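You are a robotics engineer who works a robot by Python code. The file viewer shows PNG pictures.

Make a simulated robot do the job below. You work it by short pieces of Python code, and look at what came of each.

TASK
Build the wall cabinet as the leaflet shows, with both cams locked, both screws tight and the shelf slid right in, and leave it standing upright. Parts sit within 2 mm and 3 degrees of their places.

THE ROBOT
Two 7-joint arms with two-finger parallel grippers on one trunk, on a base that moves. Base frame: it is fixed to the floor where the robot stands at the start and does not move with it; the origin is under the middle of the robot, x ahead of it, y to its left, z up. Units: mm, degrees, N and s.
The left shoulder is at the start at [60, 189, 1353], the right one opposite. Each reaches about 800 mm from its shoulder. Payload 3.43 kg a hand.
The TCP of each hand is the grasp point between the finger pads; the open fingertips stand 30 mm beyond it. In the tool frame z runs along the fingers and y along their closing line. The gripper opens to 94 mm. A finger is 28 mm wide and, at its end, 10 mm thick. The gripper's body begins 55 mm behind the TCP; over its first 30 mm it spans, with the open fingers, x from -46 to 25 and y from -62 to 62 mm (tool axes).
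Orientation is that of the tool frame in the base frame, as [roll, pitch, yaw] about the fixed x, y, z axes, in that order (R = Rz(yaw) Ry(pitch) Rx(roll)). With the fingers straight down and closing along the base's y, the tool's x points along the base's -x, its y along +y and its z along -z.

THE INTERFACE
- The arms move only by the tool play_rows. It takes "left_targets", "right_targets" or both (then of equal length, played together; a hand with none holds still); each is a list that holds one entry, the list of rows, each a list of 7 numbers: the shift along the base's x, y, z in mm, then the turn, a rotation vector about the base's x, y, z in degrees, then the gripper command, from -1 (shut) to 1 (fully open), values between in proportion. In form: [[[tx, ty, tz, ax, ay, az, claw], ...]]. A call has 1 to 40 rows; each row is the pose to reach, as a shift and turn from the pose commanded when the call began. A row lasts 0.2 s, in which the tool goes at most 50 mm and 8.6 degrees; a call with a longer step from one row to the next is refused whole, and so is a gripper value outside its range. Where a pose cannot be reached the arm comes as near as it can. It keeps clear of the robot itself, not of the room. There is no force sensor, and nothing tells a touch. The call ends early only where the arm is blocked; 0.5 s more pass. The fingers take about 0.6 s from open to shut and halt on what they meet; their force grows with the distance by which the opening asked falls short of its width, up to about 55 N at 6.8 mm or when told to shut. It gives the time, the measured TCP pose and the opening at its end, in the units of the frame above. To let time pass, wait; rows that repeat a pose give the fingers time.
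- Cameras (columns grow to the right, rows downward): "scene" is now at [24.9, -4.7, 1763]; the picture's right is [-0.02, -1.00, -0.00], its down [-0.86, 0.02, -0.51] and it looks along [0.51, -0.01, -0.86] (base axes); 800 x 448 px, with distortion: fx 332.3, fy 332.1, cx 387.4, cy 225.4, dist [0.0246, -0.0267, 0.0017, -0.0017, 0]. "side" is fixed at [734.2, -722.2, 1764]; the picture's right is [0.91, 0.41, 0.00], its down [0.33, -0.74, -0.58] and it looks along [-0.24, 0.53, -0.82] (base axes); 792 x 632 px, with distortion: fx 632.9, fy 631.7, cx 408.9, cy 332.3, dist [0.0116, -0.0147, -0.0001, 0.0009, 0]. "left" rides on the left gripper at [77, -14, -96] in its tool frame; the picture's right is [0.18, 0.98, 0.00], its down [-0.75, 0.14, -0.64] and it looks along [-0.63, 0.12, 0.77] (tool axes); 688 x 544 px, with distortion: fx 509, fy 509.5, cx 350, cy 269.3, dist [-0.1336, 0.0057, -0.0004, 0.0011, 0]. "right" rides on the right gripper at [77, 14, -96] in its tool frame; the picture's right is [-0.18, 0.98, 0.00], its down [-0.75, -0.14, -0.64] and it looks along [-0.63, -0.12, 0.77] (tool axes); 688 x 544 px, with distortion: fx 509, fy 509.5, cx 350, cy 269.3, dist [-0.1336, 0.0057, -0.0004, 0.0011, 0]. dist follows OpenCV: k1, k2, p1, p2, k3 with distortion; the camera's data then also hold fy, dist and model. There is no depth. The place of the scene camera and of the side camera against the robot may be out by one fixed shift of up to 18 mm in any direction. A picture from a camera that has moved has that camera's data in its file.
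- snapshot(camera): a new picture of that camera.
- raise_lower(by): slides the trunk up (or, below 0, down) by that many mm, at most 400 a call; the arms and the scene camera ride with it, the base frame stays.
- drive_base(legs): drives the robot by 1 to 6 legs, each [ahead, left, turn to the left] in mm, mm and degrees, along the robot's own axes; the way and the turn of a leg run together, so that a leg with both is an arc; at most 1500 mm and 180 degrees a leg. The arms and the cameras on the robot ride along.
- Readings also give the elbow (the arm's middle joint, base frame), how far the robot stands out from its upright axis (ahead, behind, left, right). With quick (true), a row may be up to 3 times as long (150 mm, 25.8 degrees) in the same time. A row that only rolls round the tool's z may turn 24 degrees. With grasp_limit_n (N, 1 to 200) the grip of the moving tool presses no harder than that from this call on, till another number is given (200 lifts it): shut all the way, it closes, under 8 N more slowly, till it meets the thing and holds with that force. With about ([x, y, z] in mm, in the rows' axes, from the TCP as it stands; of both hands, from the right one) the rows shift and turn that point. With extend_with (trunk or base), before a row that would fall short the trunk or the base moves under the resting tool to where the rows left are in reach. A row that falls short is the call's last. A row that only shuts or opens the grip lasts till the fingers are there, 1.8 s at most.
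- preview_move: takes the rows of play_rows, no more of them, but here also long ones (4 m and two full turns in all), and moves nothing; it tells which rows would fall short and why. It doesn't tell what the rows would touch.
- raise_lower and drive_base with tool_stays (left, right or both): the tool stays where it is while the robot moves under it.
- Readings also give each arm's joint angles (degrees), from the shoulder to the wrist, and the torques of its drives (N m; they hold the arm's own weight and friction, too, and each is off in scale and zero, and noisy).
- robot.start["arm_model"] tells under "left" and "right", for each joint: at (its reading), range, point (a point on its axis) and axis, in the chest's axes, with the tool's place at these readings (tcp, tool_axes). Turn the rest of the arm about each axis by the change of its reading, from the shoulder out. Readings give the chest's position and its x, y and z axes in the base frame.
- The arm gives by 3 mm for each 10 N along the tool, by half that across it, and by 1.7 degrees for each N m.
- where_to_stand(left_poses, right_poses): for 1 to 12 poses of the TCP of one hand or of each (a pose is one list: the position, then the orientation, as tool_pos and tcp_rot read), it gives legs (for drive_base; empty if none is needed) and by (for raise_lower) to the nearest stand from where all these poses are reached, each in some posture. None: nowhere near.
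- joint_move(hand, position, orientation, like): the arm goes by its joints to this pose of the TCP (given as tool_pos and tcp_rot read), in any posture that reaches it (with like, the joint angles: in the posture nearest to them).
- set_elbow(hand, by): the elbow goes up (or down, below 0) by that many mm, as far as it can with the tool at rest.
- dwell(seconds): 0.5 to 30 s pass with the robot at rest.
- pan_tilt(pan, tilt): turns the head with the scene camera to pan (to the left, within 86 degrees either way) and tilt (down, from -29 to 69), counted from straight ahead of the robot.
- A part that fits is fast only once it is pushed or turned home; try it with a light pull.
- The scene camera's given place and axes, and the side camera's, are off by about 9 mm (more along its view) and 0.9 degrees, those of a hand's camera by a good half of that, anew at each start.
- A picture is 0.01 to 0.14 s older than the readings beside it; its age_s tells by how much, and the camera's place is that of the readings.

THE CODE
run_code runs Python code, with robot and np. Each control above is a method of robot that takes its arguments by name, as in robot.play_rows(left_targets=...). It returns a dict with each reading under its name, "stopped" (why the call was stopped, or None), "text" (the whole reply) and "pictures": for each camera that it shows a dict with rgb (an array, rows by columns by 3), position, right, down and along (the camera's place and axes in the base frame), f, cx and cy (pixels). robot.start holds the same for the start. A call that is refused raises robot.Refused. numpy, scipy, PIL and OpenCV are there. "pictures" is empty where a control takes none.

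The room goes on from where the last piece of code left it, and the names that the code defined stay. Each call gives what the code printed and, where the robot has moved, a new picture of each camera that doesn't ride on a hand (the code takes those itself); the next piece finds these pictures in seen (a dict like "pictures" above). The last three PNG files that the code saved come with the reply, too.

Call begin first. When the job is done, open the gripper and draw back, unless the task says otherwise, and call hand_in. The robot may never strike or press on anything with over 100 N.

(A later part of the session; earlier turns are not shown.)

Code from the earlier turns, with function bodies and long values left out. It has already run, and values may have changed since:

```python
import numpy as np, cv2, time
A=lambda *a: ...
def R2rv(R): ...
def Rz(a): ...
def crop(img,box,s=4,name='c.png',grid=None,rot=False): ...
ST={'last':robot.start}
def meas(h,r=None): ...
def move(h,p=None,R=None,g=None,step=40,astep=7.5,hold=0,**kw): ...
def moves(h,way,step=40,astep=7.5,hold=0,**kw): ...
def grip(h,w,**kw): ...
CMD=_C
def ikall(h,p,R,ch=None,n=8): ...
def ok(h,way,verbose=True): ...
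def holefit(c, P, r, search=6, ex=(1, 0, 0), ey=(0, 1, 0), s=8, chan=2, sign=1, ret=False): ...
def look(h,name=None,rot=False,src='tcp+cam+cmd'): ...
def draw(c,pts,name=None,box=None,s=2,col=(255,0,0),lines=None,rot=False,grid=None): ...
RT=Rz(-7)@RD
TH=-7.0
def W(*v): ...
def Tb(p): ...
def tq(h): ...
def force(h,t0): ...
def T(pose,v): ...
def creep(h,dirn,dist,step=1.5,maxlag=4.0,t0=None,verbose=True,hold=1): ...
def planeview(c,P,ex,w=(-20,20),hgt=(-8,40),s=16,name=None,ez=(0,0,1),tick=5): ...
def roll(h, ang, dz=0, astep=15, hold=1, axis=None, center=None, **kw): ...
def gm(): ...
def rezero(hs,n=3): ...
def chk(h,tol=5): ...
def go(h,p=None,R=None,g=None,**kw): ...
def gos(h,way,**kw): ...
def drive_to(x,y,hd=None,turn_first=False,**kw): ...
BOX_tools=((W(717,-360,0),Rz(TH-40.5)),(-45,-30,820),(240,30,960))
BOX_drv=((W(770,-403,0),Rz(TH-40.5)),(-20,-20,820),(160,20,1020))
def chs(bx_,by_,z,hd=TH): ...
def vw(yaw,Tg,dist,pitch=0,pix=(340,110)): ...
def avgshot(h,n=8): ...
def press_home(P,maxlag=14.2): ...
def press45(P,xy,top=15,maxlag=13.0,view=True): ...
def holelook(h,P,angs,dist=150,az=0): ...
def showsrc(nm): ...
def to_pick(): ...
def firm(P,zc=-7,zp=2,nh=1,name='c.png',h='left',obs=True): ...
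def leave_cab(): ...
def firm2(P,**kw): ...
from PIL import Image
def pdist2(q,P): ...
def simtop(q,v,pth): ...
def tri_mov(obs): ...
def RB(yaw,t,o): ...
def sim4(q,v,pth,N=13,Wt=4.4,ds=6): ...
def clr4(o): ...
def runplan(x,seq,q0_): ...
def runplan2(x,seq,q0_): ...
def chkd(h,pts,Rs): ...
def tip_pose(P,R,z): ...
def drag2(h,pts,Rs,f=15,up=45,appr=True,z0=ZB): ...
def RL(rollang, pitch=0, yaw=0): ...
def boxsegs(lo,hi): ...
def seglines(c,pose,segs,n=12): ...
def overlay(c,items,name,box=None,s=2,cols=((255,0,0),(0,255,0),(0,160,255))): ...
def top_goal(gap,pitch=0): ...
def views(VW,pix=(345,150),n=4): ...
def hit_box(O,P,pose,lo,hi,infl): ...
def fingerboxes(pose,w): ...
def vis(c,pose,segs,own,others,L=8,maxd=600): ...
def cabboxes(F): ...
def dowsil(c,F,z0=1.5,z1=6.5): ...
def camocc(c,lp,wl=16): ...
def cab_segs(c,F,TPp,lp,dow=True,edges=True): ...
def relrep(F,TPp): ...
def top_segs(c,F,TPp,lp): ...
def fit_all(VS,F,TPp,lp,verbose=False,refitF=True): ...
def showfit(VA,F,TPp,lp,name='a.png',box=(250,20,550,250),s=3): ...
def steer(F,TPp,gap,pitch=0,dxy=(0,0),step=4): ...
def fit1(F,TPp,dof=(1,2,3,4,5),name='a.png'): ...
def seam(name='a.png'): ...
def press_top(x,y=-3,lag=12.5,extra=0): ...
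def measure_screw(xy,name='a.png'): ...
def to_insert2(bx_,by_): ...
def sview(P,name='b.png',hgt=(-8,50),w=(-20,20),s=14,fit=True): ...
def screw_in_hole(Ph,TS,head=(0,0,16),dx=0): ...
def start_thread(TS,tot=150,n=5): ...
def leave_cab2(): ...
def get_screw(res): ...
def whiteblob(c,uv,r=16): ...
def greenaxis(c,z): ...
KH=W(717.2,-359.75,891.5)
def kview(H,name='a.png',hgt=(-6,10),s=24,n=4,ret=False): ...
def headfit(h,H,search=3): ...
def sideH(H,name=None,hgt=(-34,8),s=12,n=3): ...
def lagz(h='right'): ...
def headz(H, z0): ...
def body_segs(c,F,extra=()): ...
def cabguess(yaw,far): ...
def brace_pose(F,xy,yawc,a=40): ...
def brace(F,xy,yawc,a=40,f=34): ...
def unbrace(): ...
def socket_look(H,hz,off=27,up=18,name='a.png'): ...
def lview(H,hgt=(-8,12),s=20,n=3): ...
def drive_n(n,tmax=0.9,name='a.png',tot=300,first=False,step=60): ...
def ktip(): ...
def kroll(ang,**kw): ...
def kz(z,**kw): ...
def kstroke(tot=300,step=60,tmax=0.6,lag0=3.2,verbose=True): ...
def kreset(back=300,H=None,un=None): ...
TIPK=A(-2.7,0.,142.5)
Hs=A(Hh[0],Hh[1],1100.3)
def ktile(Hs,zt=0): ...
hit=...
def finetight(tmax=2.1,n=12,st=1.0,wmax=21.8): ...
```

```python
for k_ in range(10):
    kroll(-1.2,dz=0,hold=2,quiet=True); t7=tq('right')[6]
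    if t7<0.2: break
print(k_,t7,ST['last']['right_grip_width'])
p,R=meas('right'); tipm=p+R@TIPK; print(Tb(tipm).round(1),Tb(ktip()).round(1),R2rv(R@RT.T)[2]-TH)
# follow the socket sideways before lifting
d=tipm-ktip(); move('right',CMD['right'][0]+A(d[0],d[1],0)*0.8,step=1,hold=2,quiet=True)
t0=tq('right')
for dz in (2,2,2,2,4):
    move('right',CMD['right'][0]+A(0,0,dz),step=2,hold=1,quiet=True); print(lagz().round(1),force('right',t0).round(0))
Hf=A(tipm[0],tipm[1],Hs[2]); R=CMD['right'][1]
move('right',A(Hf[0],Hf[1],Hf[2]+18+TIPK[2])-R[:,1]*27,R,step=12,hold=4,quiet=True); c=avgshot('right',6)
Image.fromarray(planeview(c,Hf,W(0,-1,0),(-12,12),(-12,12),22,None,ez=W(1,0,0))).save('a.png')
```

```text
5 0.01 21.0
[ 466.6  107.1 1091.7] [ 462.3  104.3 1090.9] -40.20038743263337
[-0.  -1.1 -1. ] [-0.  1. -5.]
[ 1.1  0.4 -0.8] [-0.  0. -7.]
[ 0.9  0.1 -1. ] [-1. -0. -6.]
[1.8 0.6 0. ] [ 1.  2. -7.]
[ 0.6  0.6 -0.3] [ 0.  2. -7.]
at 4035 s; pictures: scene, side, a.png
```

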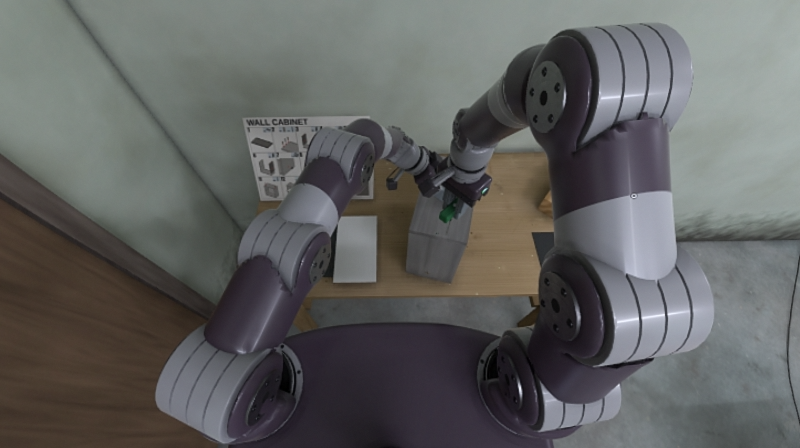

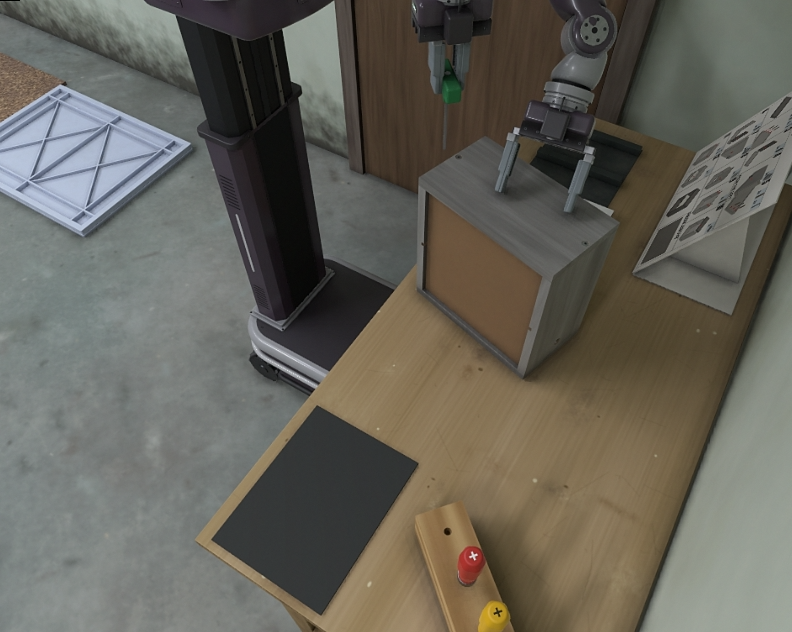

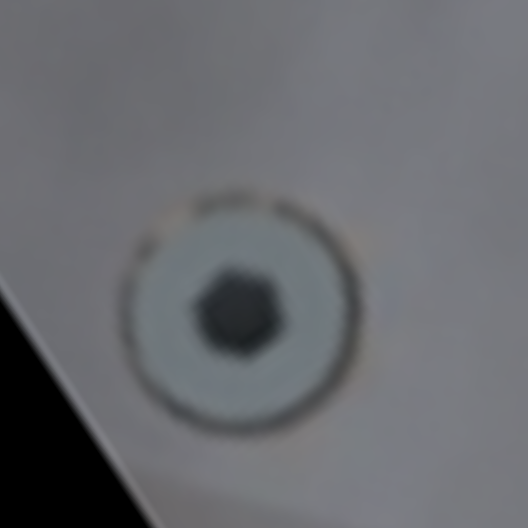

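```python
Hs=Hf+W(-2.2,1.1,0); 
unbrace()
p,R,g=CMD['right']; go('right',p+W(0,-60,30),R,quiet=True)
pv,Rv=vw(0,Hs+A(0,0,0),200,pitch=-3); print(Tb(pv))
gos('left',[(A(pv[0],pv[1],1200)+W(40,20,0),Rv),(pv,Rv)],hold=3,quiet=True)
c=avgshot('left',8); Image.fromarray(c['rgb'].astype(np.uint8)[::-1,::-1]).save('b.png')
print(np.linalg.norm(Hs-c['position']),np.degrees(np.arcsin((c['position'][2]-Hs[2])/np.linalg.norm(Hs-c['position']))))
t,ex=lview(Hs,hgt=(-6,6),s=40,n=8); Image.fromarray(t).save('a.png')
```

```text
[ 467.66  179.37 1154.56]
199.84593914524018 18.773528361519976
at 4042 s; pictures: scene, side, b.png, a.png
```

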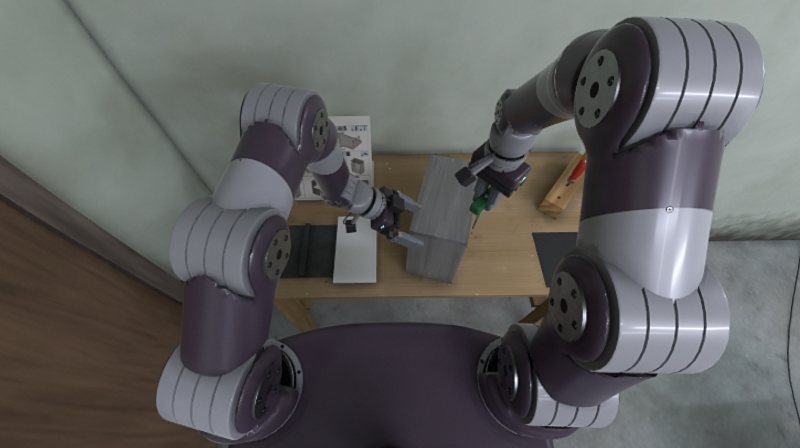

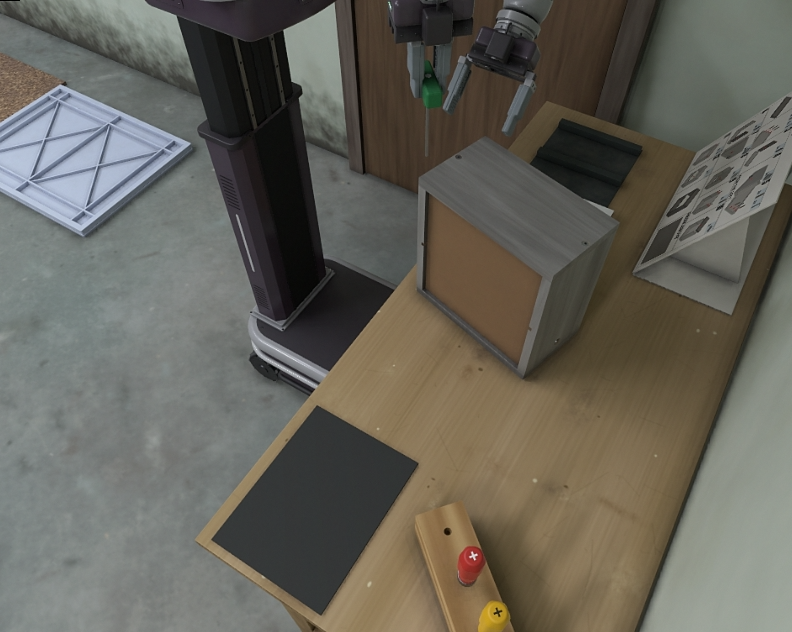

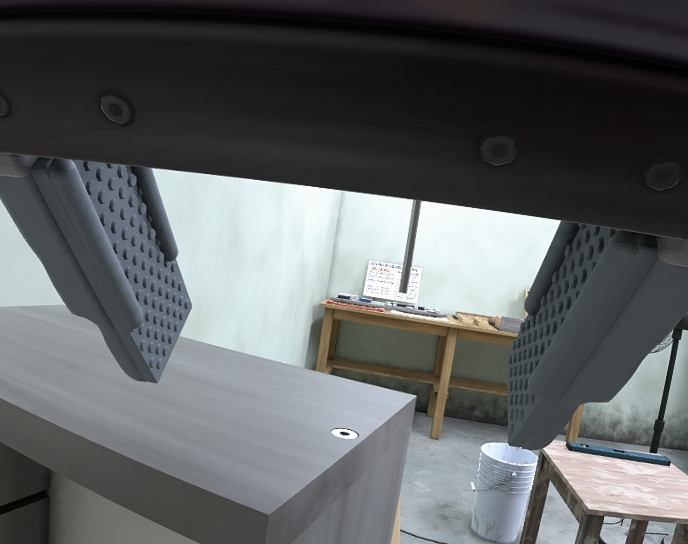

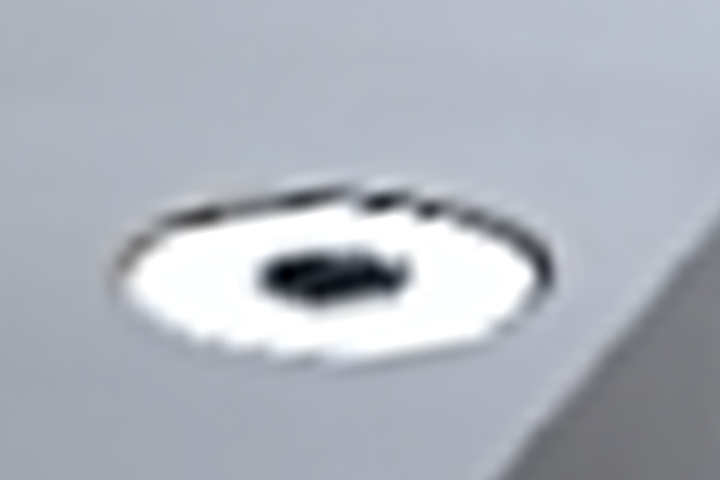

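```python
p,R,g=CMD['left']; gos('left',[(p+W(0,40,70),R),(W(430,400,1240),R)],quiet=True); print(ST['last']['left_joint angles'])
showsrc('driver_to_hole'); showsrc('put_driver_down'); print(Tb(KH),BOX_tools,BOX_drv); print(Tb(CMD['right'][0]),ST['last']['right_joint angles'])
```

```text
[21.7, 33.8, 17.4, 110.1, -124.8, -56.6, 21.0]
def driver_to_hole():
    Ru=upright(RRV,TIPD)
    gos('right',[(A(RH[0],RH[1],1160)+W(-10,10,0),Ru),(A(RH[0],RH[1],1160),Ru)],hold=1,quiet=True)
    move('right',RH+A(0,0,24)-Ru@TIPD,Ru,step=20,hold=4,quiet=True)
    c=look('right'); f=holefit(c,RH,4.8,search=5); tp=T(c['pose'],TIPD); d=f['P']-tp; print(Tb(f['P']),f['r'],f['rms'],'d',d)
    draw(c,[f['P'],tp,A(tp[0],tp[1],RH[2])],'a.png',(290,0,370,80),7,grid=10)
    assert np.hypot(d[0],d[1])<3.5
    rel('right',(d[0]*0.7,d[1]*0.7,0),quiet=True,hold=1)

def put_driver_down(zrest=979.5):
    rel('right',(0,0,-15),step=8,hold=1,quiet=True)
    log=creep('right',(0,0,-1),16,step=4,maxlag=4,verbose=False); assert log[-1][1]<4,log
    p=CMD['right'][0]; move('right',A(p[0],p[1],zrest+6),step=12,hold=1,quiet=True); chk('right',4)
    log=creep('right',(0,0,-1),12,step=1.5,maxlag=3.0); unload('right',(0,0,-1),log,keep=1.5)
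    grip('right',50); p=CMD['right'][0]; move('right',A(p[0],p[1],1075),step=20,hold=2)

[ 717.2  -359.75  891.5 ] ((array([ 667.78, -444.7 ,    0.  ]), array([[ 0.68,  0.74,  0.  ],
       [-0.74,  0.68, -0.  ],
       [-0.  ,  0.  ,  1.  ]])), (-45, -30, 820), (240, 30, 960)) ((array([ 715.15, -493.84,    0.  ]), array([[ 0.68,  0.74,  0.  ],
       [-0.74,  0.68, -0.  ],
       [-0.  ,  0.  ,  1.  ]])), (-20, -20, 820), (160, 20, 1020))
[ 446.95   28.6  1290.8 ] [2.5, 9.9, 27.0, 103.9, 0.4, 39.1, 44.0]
at 4045 s; pictures: scene, side
```

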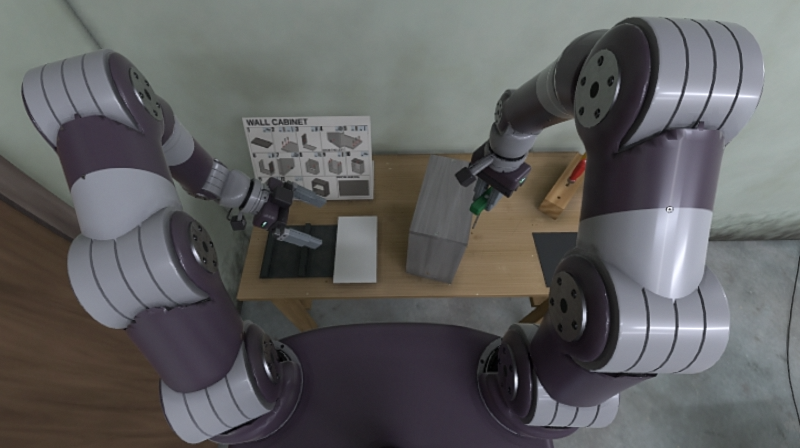

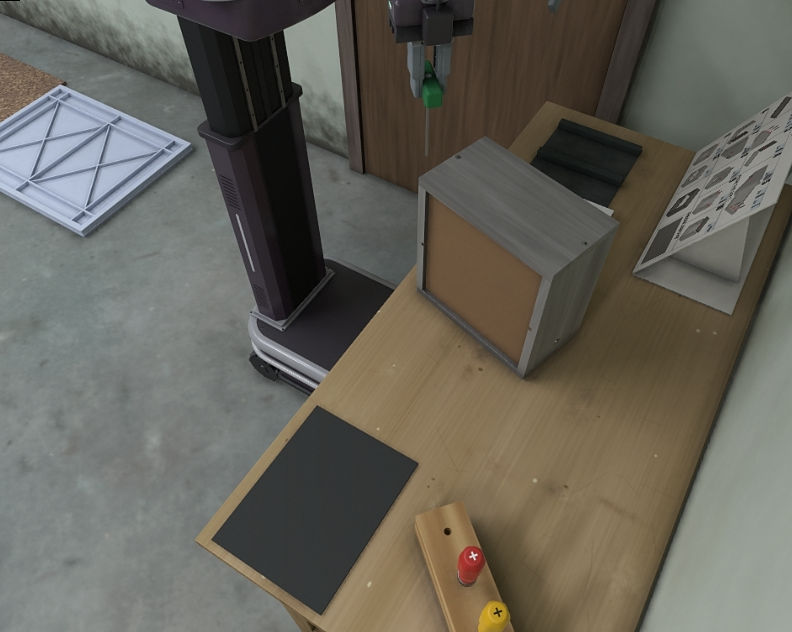

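```python
drive_to(100,-132); drive_to(244,-132); CMD['right'][2]=-1
rezero(['right'],n=2); CMD['right'][2]=-1
Rk=Rz(TH+49.6)@RT
way=[(A(KH[0],KH[1],1260)+W(-30,30,0),Rk),(A(KH[0],KH[1],1180)+W(-12,12,0),Rk)]
gos('right',way,hold=3,quiet=True); print(ST['last']['right_joint angles'],ST['last']['chest position'])
c=look('right','b.png')
```

```text
base [79.3, -142.1, -7.0] chest [82.1, -137.5, 1419.2] None []
base(table) (array([  96.04, -131.48]), -7.0) L [ 486.78   36.5  1240.3 ] R [ 506.72 -334.34 1288.5 ]
base [230.0, -157.6, -7.0] chest [232.5, -160.4, 1419.6] None []
base(table) (array([ 247.39, -128.41]), -7.0) L [ 634.83   36.94 1241.3 ] R [ 655.16 -333.74 1289.6 ]
right rezero [-1.75 -1.2   2.15] [0.55 0.2  0.05] [-0.04 -0.03  0.  ]
[4.0, 30.1, 30.7, 89.8, 0.4, 29.1, -46.7] [228.9, -159.6, 1419.1]
at 4058 s; pictures: scene, side, b.png
```

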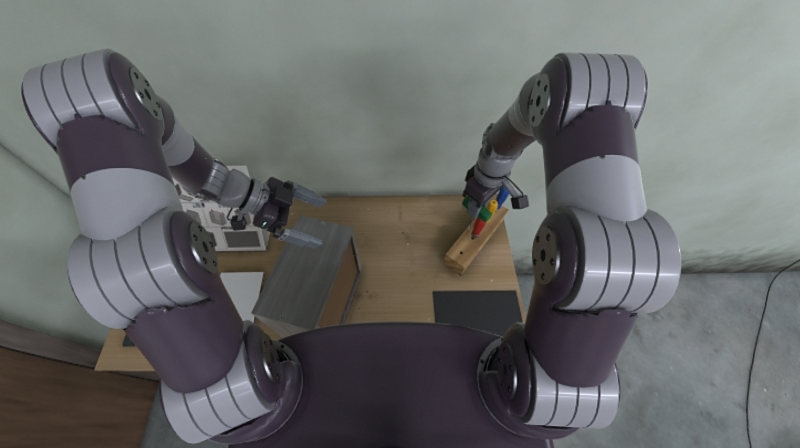

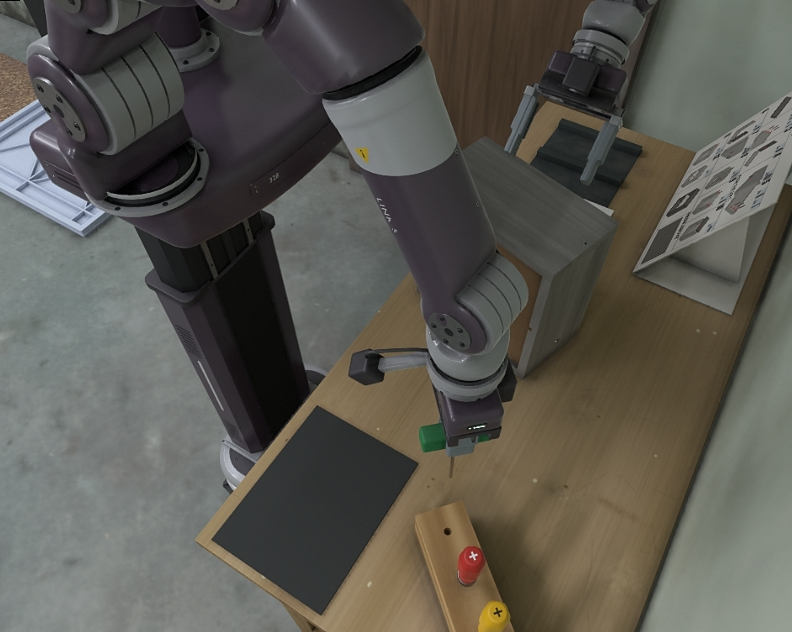

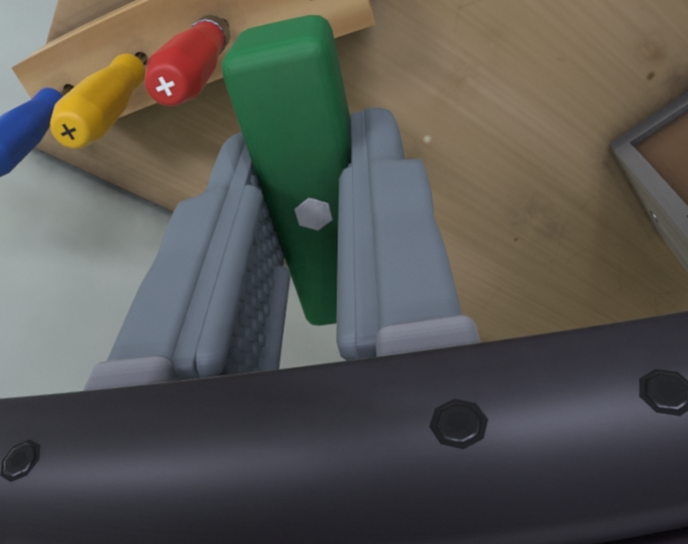

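```python
tl=[]; P0=CMD['right'][0]+A(0,0,-141)
for k_ in range(4):
    if k_: roll('right',90,astep=20,hold=4,quiet=True)
    elif True: roll('right',-90,astep=20,hold=4,quiet=True)
    t,ex=lview(P0,hgt=(-6,14),s=20,n=6); tl.append(t); print(round(R2rv(CMD['right'][1]@RT.T)[2]-TH),Tb(lagz()).round(1),Tb(ex).round(2))
roll('right',-180,astep=22,hold=4,quiet=True); print(round(R2rv(CMD['right'][1]@RT.T)[2]-TH))
Image.fromarray(np.hstack(tl)).save('a.png')
```

```text
140 [0.1 1.5 1.4] [-0.99 -0.16  0.  ]
50 [0.1 0.6 1.3] [-0.99 -0.16  0.  ]
-40 [ 0.  -0.2  0.3] [-0.99 -0.16  0.  ]
-130 [-1.   1.   0.4] [-0.99 -0.16  0.  ]
50
at 4070 s; pictures: scene, side, a.png
```

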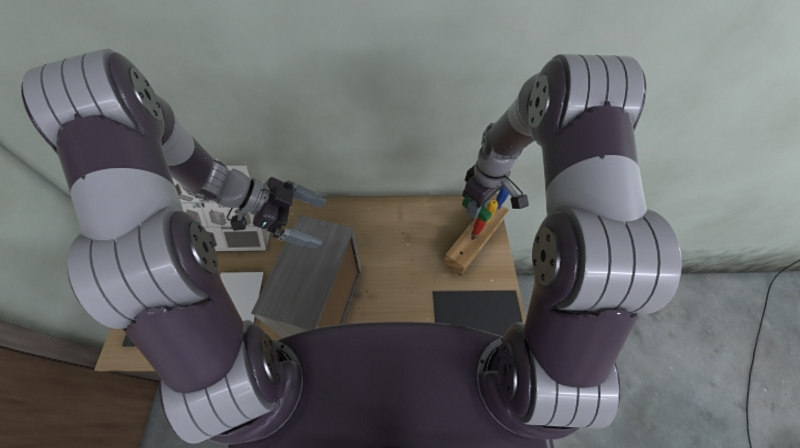

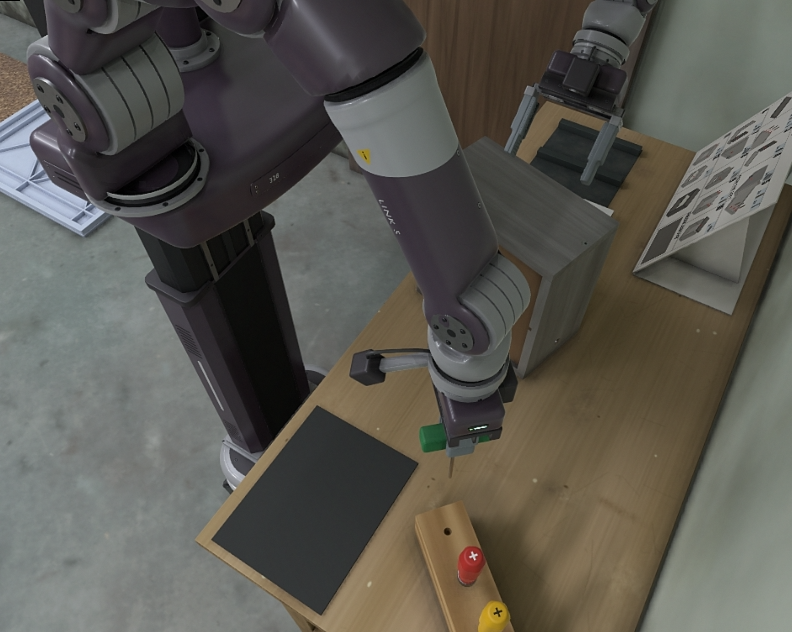

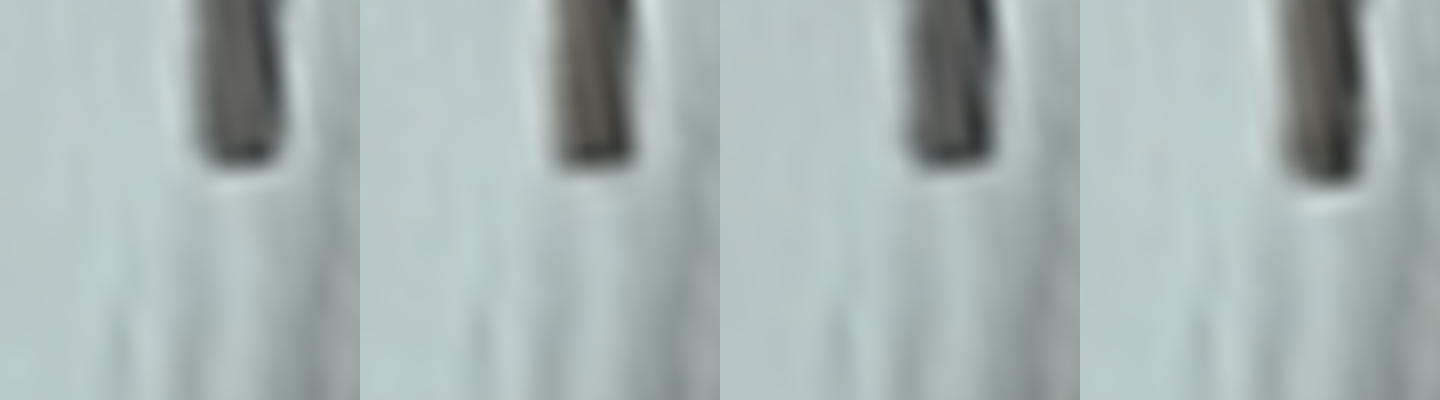

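```python
TIPK=A(0,0,141.)
roll('right',179.9,astep=22,hold=2,quiet=True); Rk=Rz(TH-130.4)@RT
gos('right',[(A(KH[0],KH[1],1180)-Rk[:,1]*27,Rk),(KH+A(0,0,20+141)-Rk[:,1]*27,Rk)],step=20,hold=4,quiet=True); print(ST['last']['right_joint angles'],Tb(lagz()).round(1))
c=avgshot('right',5); f=holefit(c,KH,4.0,search=6); print(Tb(f['P']),f['r'],f['rms'])
draw(c,[f['P'],KH],'a.png',(330,0,430,80),7); Image.fromarray(c['rgb'].astype(np.uint8)).save('b.png')
```

```text
[2.8, 47.9, 36.6, 78.5, 0.0, 16.8, 134.5] [0.3 0.3 0.6]
[ 718.1  -359.38  891.5 ] 5.0815296899554685 0.25403459609584744
at 4075 s; pictures: scene, side, a.png, b.png
```

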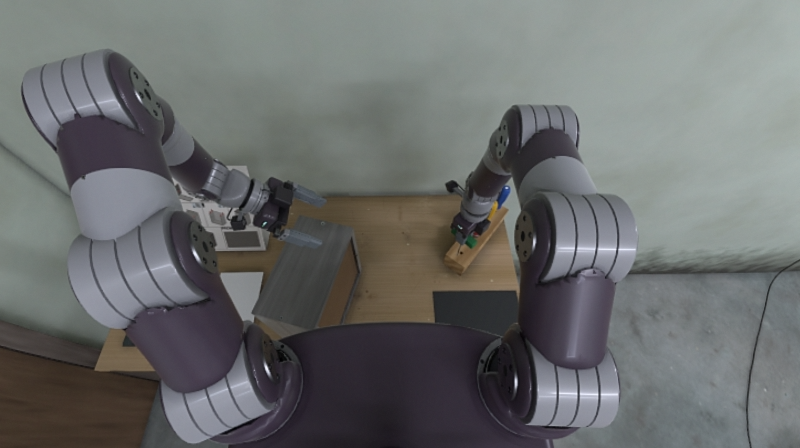

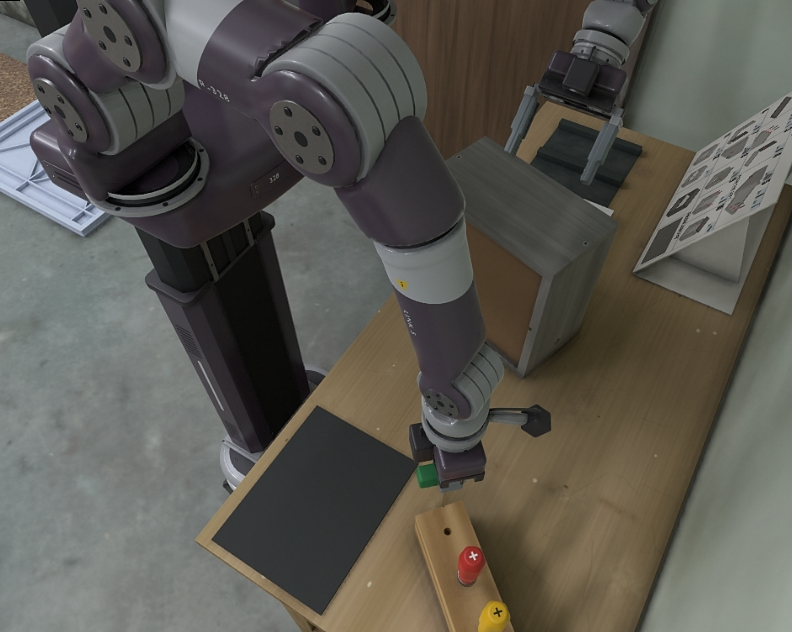

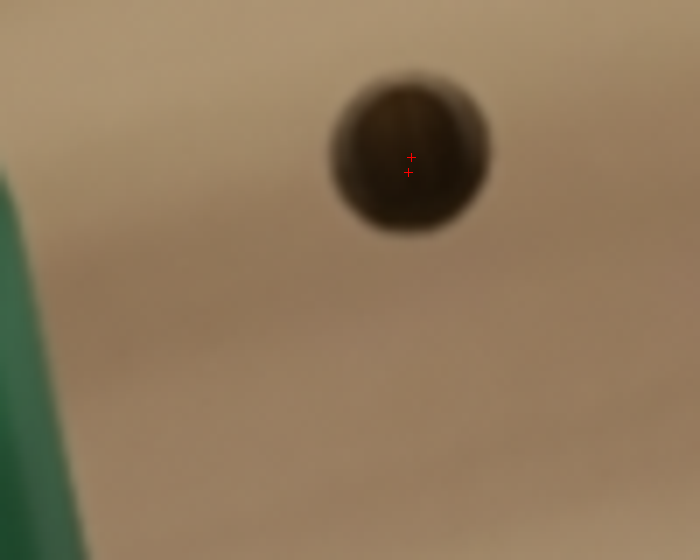

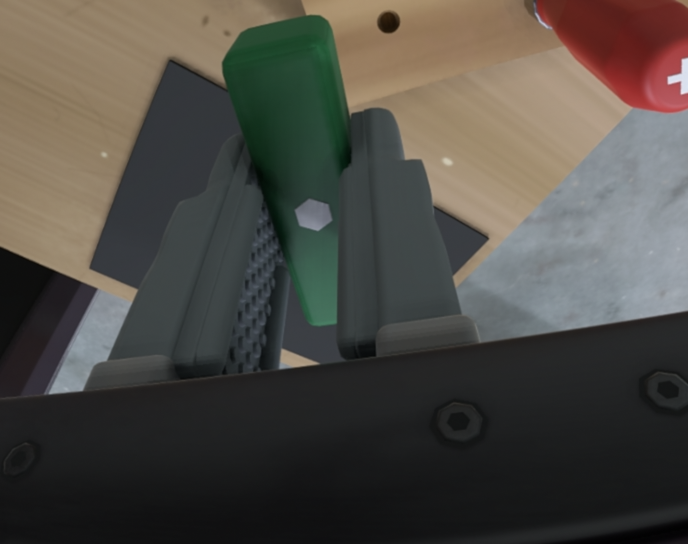

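```python
KH2=(f['P']+KH)/2+ (f['P']-KH)*0.25
print(ok('right',[(KH2+A(0,0,147),Rk),(A(KH2[0],KH2[1],960),Rk)]))
moves('right',[(KH2+A(0,0,161),Rk),(KH2+A(0,0,146),Rk)],step=10,hold=2,quiet=True)
log=creep('right',(0,0,-1),16,step=4,maxlag=4,verbose=False); print(log); assert log[-1][1]<4
p=CMD['right'][0]; move('right',A(p[0],p[1],975),step=12,hold=1,quiet=True); chk('right',4)
log=creep('right',(0,0,-1),15,step=1.5,maxlag=3.0)
```

```text
True
[(4.0, np.float64(1.0826542123068066)), (8.0, np.float64(1.3096720147568703)), (12.0, np.float64(0.6834180676819415)), (16.0, np.float64(1.5596773317097359))]
1.5 lag 1.5 e [0.15 0.54 1.45] F [-1.  0.  2.] p [ 668.9 -443.   974.3] w 21.0
3.0 lag 0.5 e [-0.04  0.11  0.52] F [-2. -1.  4.] p [ 667.8 -443.5  972.6] w 21.0
4.5 lag 0.2 e [-0.72 -0.86  0.24] F [-1.  1.  3.] p [ 667.8 -444.8  970.4] w 21.0
6.0 lag 1.1 e [0.32 0.1  1.14] F [-2. -1.  4.] p [ 668.2 -443.8  969.7] w 21.0
7.5 lag 0.5 e [-0.46  0.32  0.5 ] F [-1.  1.  2.] p [ 667.7 -444.   967.4] w 21.0
9.0 lag 1.5 e [-1.01 -0.02  1.48] F [-1. -0.  1.] p [ 668.1 -444.8  967.1] w 21.0
10.5 lag 1.5 e [0.31 0.45 1.51] F [-1.  0.  2.] p [ 667.6 -443.7  965.8] w 21.0
12.0 lag 1.3 e [0.26 0.55 1.3 ] F [-1.  0.  3.] p [ 668.7 -442.7  964.3] w 21.0
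13.5 lag 2.8 e [0.33 0.77 2.8 ] F [-2.  0.  8.] p [ 668.8 -442.5  964.3] w 21.0
15.0 lag 4.8 e [0.86 0.43 4.76] F [-2.  0. 10.] p [ 668.8 -443.1  964.3] w 21.0
at 4086 s; pictures: scene, side
```

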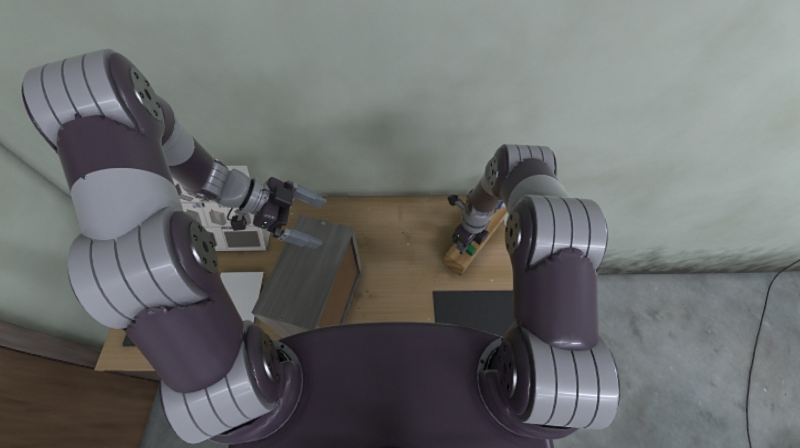

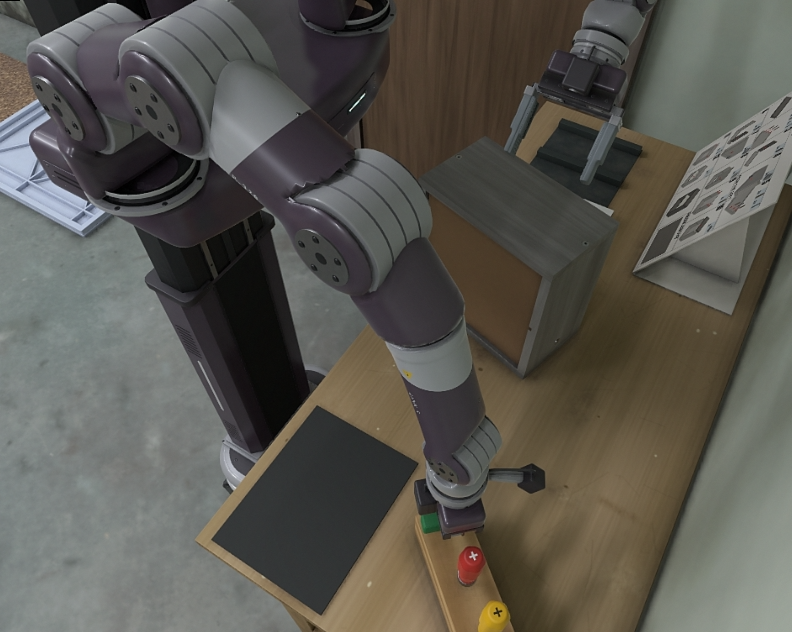

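```python
p=CMD['right'][0]; move('right',A(p[0],p[1],963.6),step=2,hold=1,quiet=True)
grip('right',36); print(ST['last']['right_grip_width'])
p=CMD['right'][0]; move('right',A(p[0],p[1],1000),step=10,hold=1,quiet=True); move('right',A(p[0],p[1],1100),step=25,hold=2,quiet=True)
c=look('right','a.png')
```

```text
right pos [ 667.4 -442.8  962.9] rpy [180.    0.1  35.7] w 35.6 | dpos [-1.32  1.48 -0.7 ] drot [-0.06  0.08  0.1 ] | J [  5.  68.  32.  62.  -0.  18. 132.] t 4087.3 
35.6
at 4090 s; pictures: scene, side, a.png
```

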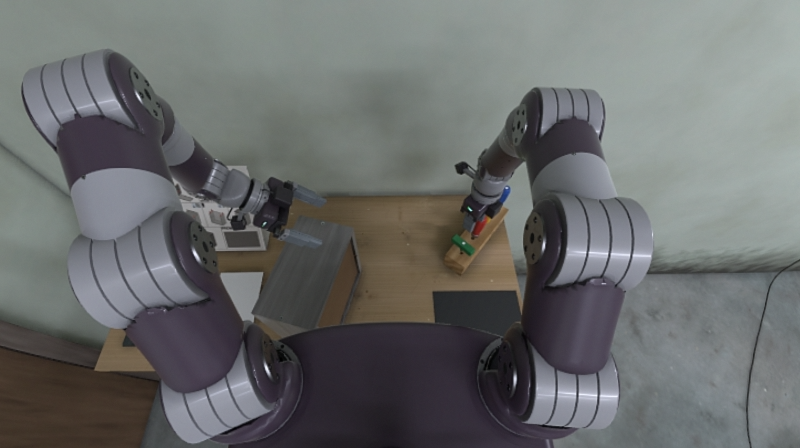

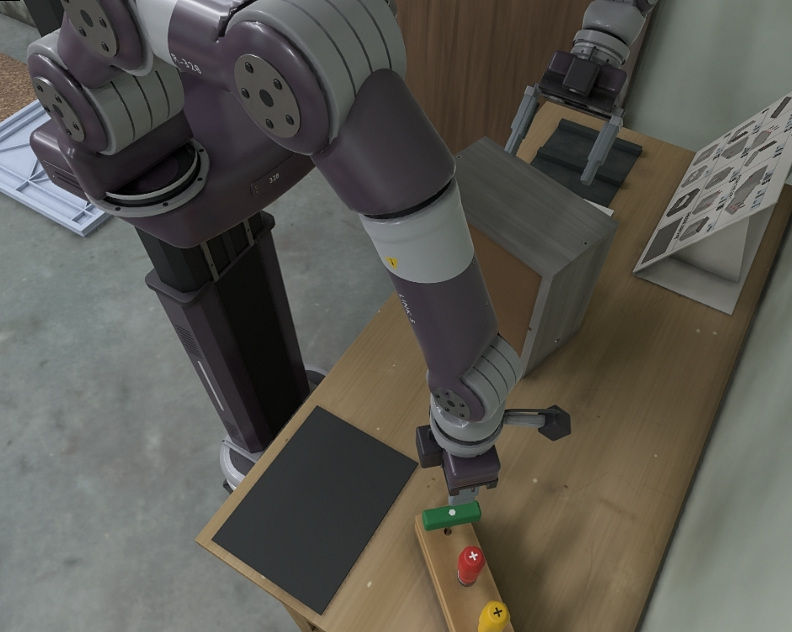

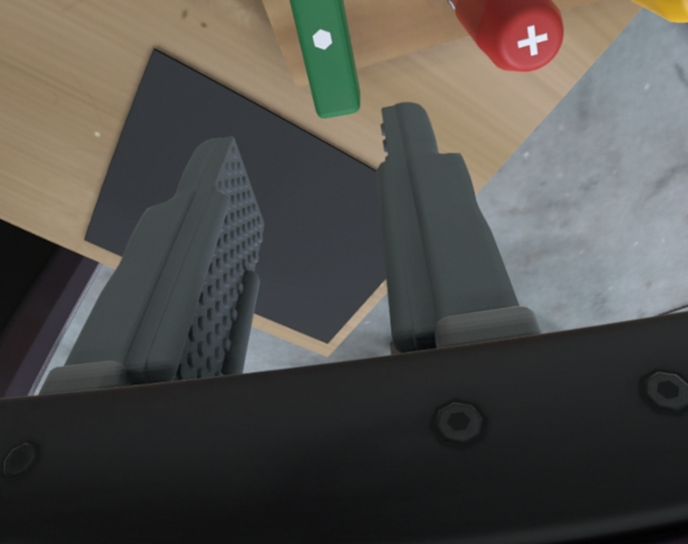

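```python
p,R,g=CMD['right']; go('right',A(p[0],p[1],1180),R,quiet=True); go('right',W(620,-300,1240),R,quiet=True)
roll('right',-130.4,astep=22,hold=2,quiet=True); print(ST['last']['right_joint angles'])
s0=robot.start['pictures']['side']['rgb']; s1=robot.snapshot(camera='side')['pictures']['side']['rgb']
Image.fromarray(np.hstack([s0,s1]).astype(np.uint8)).save('a.png')
```

```text
[-3.8, 8.5, 34.7, 108.9, -0.1, 28.1, 11.0]
at 4094 s; pictures: scene, side, a.png
```

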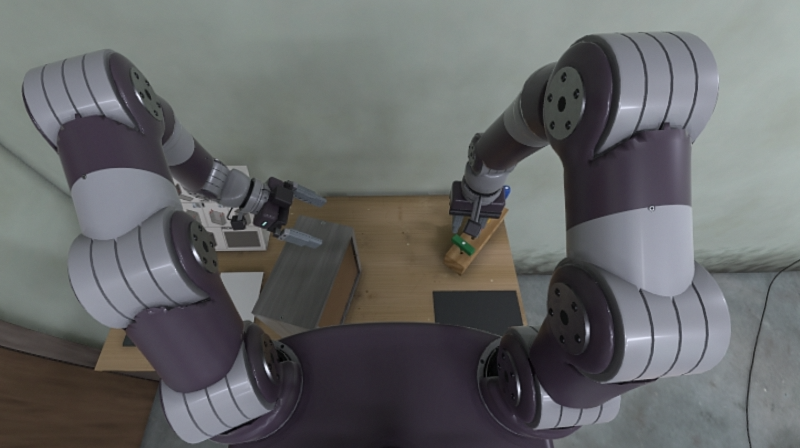

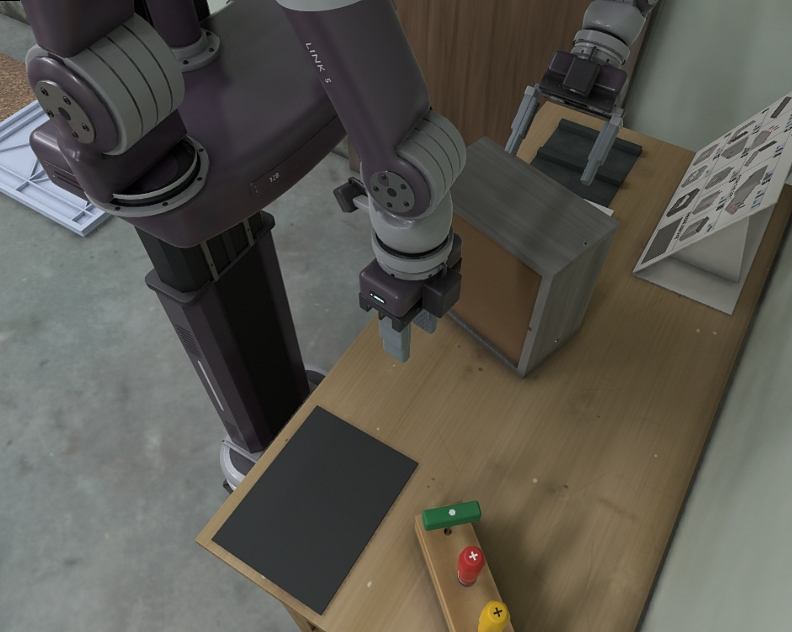

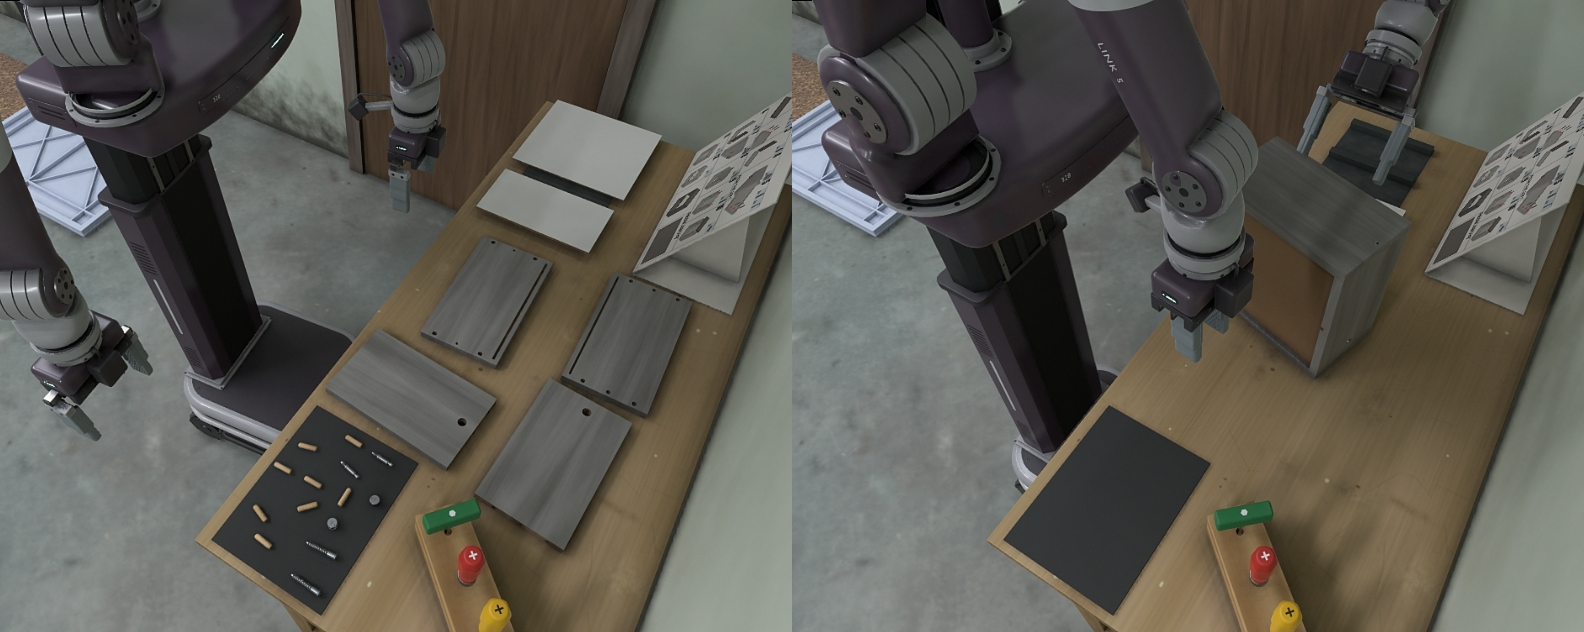

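```python
print(ST['last']['stands out'],ST['last']['left_elbow'])
drive_to(20,-132); drive_to(-20,330); print(ST['last']['stands out'],Tb(A(ST['last']['left_elbow'])))
c=robot.snapshot(camera='scene')['pictures']['scene']; crop(c['rgb'],(260,120,560,300),4,'a.png')
```

```text
[452.0, 259.0, 377.0, 258.0] [535.6, 78.2, 1623.3]
base [2.6, -133.5, -7.0] chest [10.9, -135.9, 1420.0] None []
base(table) (array([  18.75, -132.2 ]), -7.0) L [ 411.04   33.85 1241.  ] R [ 395.84 -301.91 1241.4 ]
base [23.7, 325.7, -7.0] chest [23.6, 328.3, 1420.1] None []
base(table) (array([-16.16, 326.06]), -7.0) L [ 371.16  494.82 1239.7 ] R [ 357.51  159.66 1241.3 ]
[453.0, 243.0, 377.0, 258.0] [ 258.4   603.29 1624.2 ]
at 4103 s; pictures: scene, side, a.png
```

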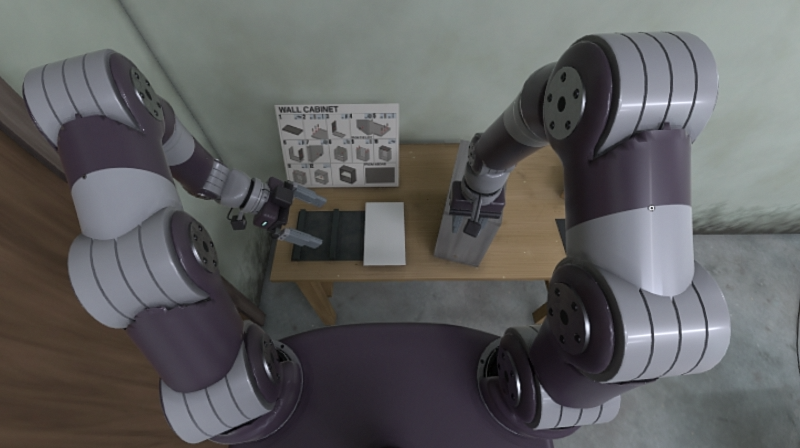

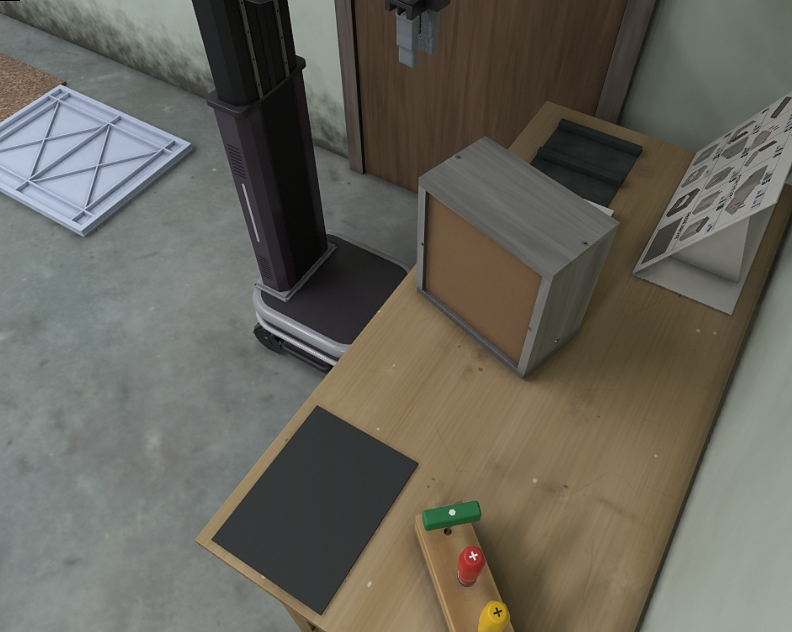

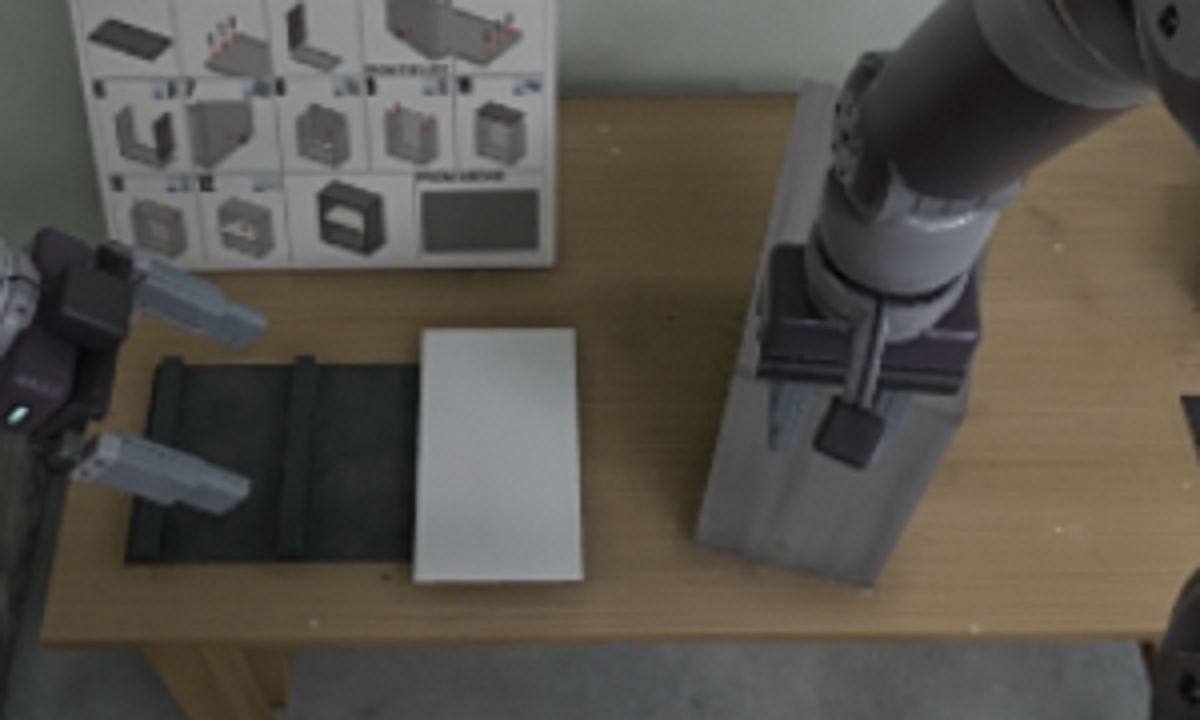

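```python
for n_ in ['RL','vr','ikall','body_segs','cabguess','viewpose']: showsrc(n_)
F=(W(464.4,108.2,1084.3),Rz(TH-15.5))
zs=963.1-1084.3
for r0 in (0,180):
  for b_ in [(-90,430),(-60,430),(-120,430),(-90,380)]:
    ch=chs(b_[0],b_[1],1275); out=[]
    for p,R in [(W(431,390,843),RL(r0)),(T(F,A(-4,195,zs)),RL(r0,0,-15.5)),(T(F,A(-4,89,zs)),RL(r0,0,-15.5))]:
        s_=ikall('right',p,R,ch=ch); out.append([np.round(q_ if not isinstance(q_,tuple) else q_[0]).astype(int).tolist() for q_ in s_][:2])
    print(r0,b_); [print('    ',o_) for o_ in out]
```

```text
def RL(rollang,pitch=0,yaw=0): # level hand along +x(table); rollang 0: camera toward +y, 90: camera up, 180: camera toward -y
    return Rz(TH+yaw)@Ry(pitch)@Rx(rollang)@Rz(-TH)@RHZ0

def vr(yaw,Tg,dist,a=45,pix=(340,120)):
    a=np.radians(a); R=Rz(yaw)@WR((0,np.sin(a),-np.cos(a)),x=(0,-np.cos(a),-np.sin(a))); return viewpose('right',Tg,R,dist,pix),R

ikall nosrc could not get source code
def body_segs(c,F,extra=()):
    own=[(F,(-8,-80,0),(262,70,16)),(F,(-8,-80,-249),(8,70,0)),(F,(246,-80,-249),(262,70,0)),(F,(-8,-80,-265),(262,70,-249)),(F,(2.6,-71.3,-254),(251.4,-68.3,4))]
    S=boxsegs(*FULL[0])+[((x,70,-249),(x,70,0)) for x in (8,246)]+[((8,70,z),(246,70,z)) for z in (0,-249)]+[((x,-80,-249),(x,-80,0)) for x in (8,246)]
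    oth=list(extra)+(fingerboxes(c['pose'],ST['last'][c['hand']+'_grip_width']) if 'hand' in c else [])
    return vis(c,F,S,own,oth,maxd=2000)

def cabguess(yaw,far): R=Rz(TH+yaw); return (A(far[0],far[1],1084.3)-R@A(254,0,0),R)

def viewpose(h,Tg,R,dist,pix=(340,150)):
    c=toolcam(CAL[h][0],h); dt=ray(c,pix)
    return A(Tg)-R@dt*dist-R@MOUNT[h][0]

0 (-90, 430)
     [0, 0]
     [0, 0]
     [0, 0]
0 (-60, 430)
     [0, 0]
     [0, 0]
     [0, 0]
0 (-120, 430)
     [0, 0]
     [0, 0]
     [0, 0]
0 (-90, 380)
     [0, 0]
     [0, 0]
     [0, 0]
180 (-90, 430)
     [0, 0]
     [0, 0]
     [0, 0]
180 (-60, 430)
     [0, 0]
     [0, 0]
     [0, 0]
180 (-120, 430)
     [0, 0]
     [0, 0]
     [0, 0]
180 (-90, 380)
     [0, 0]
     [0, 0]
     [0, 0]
at 4103 s; pictures: none, as the robot has not moved
```

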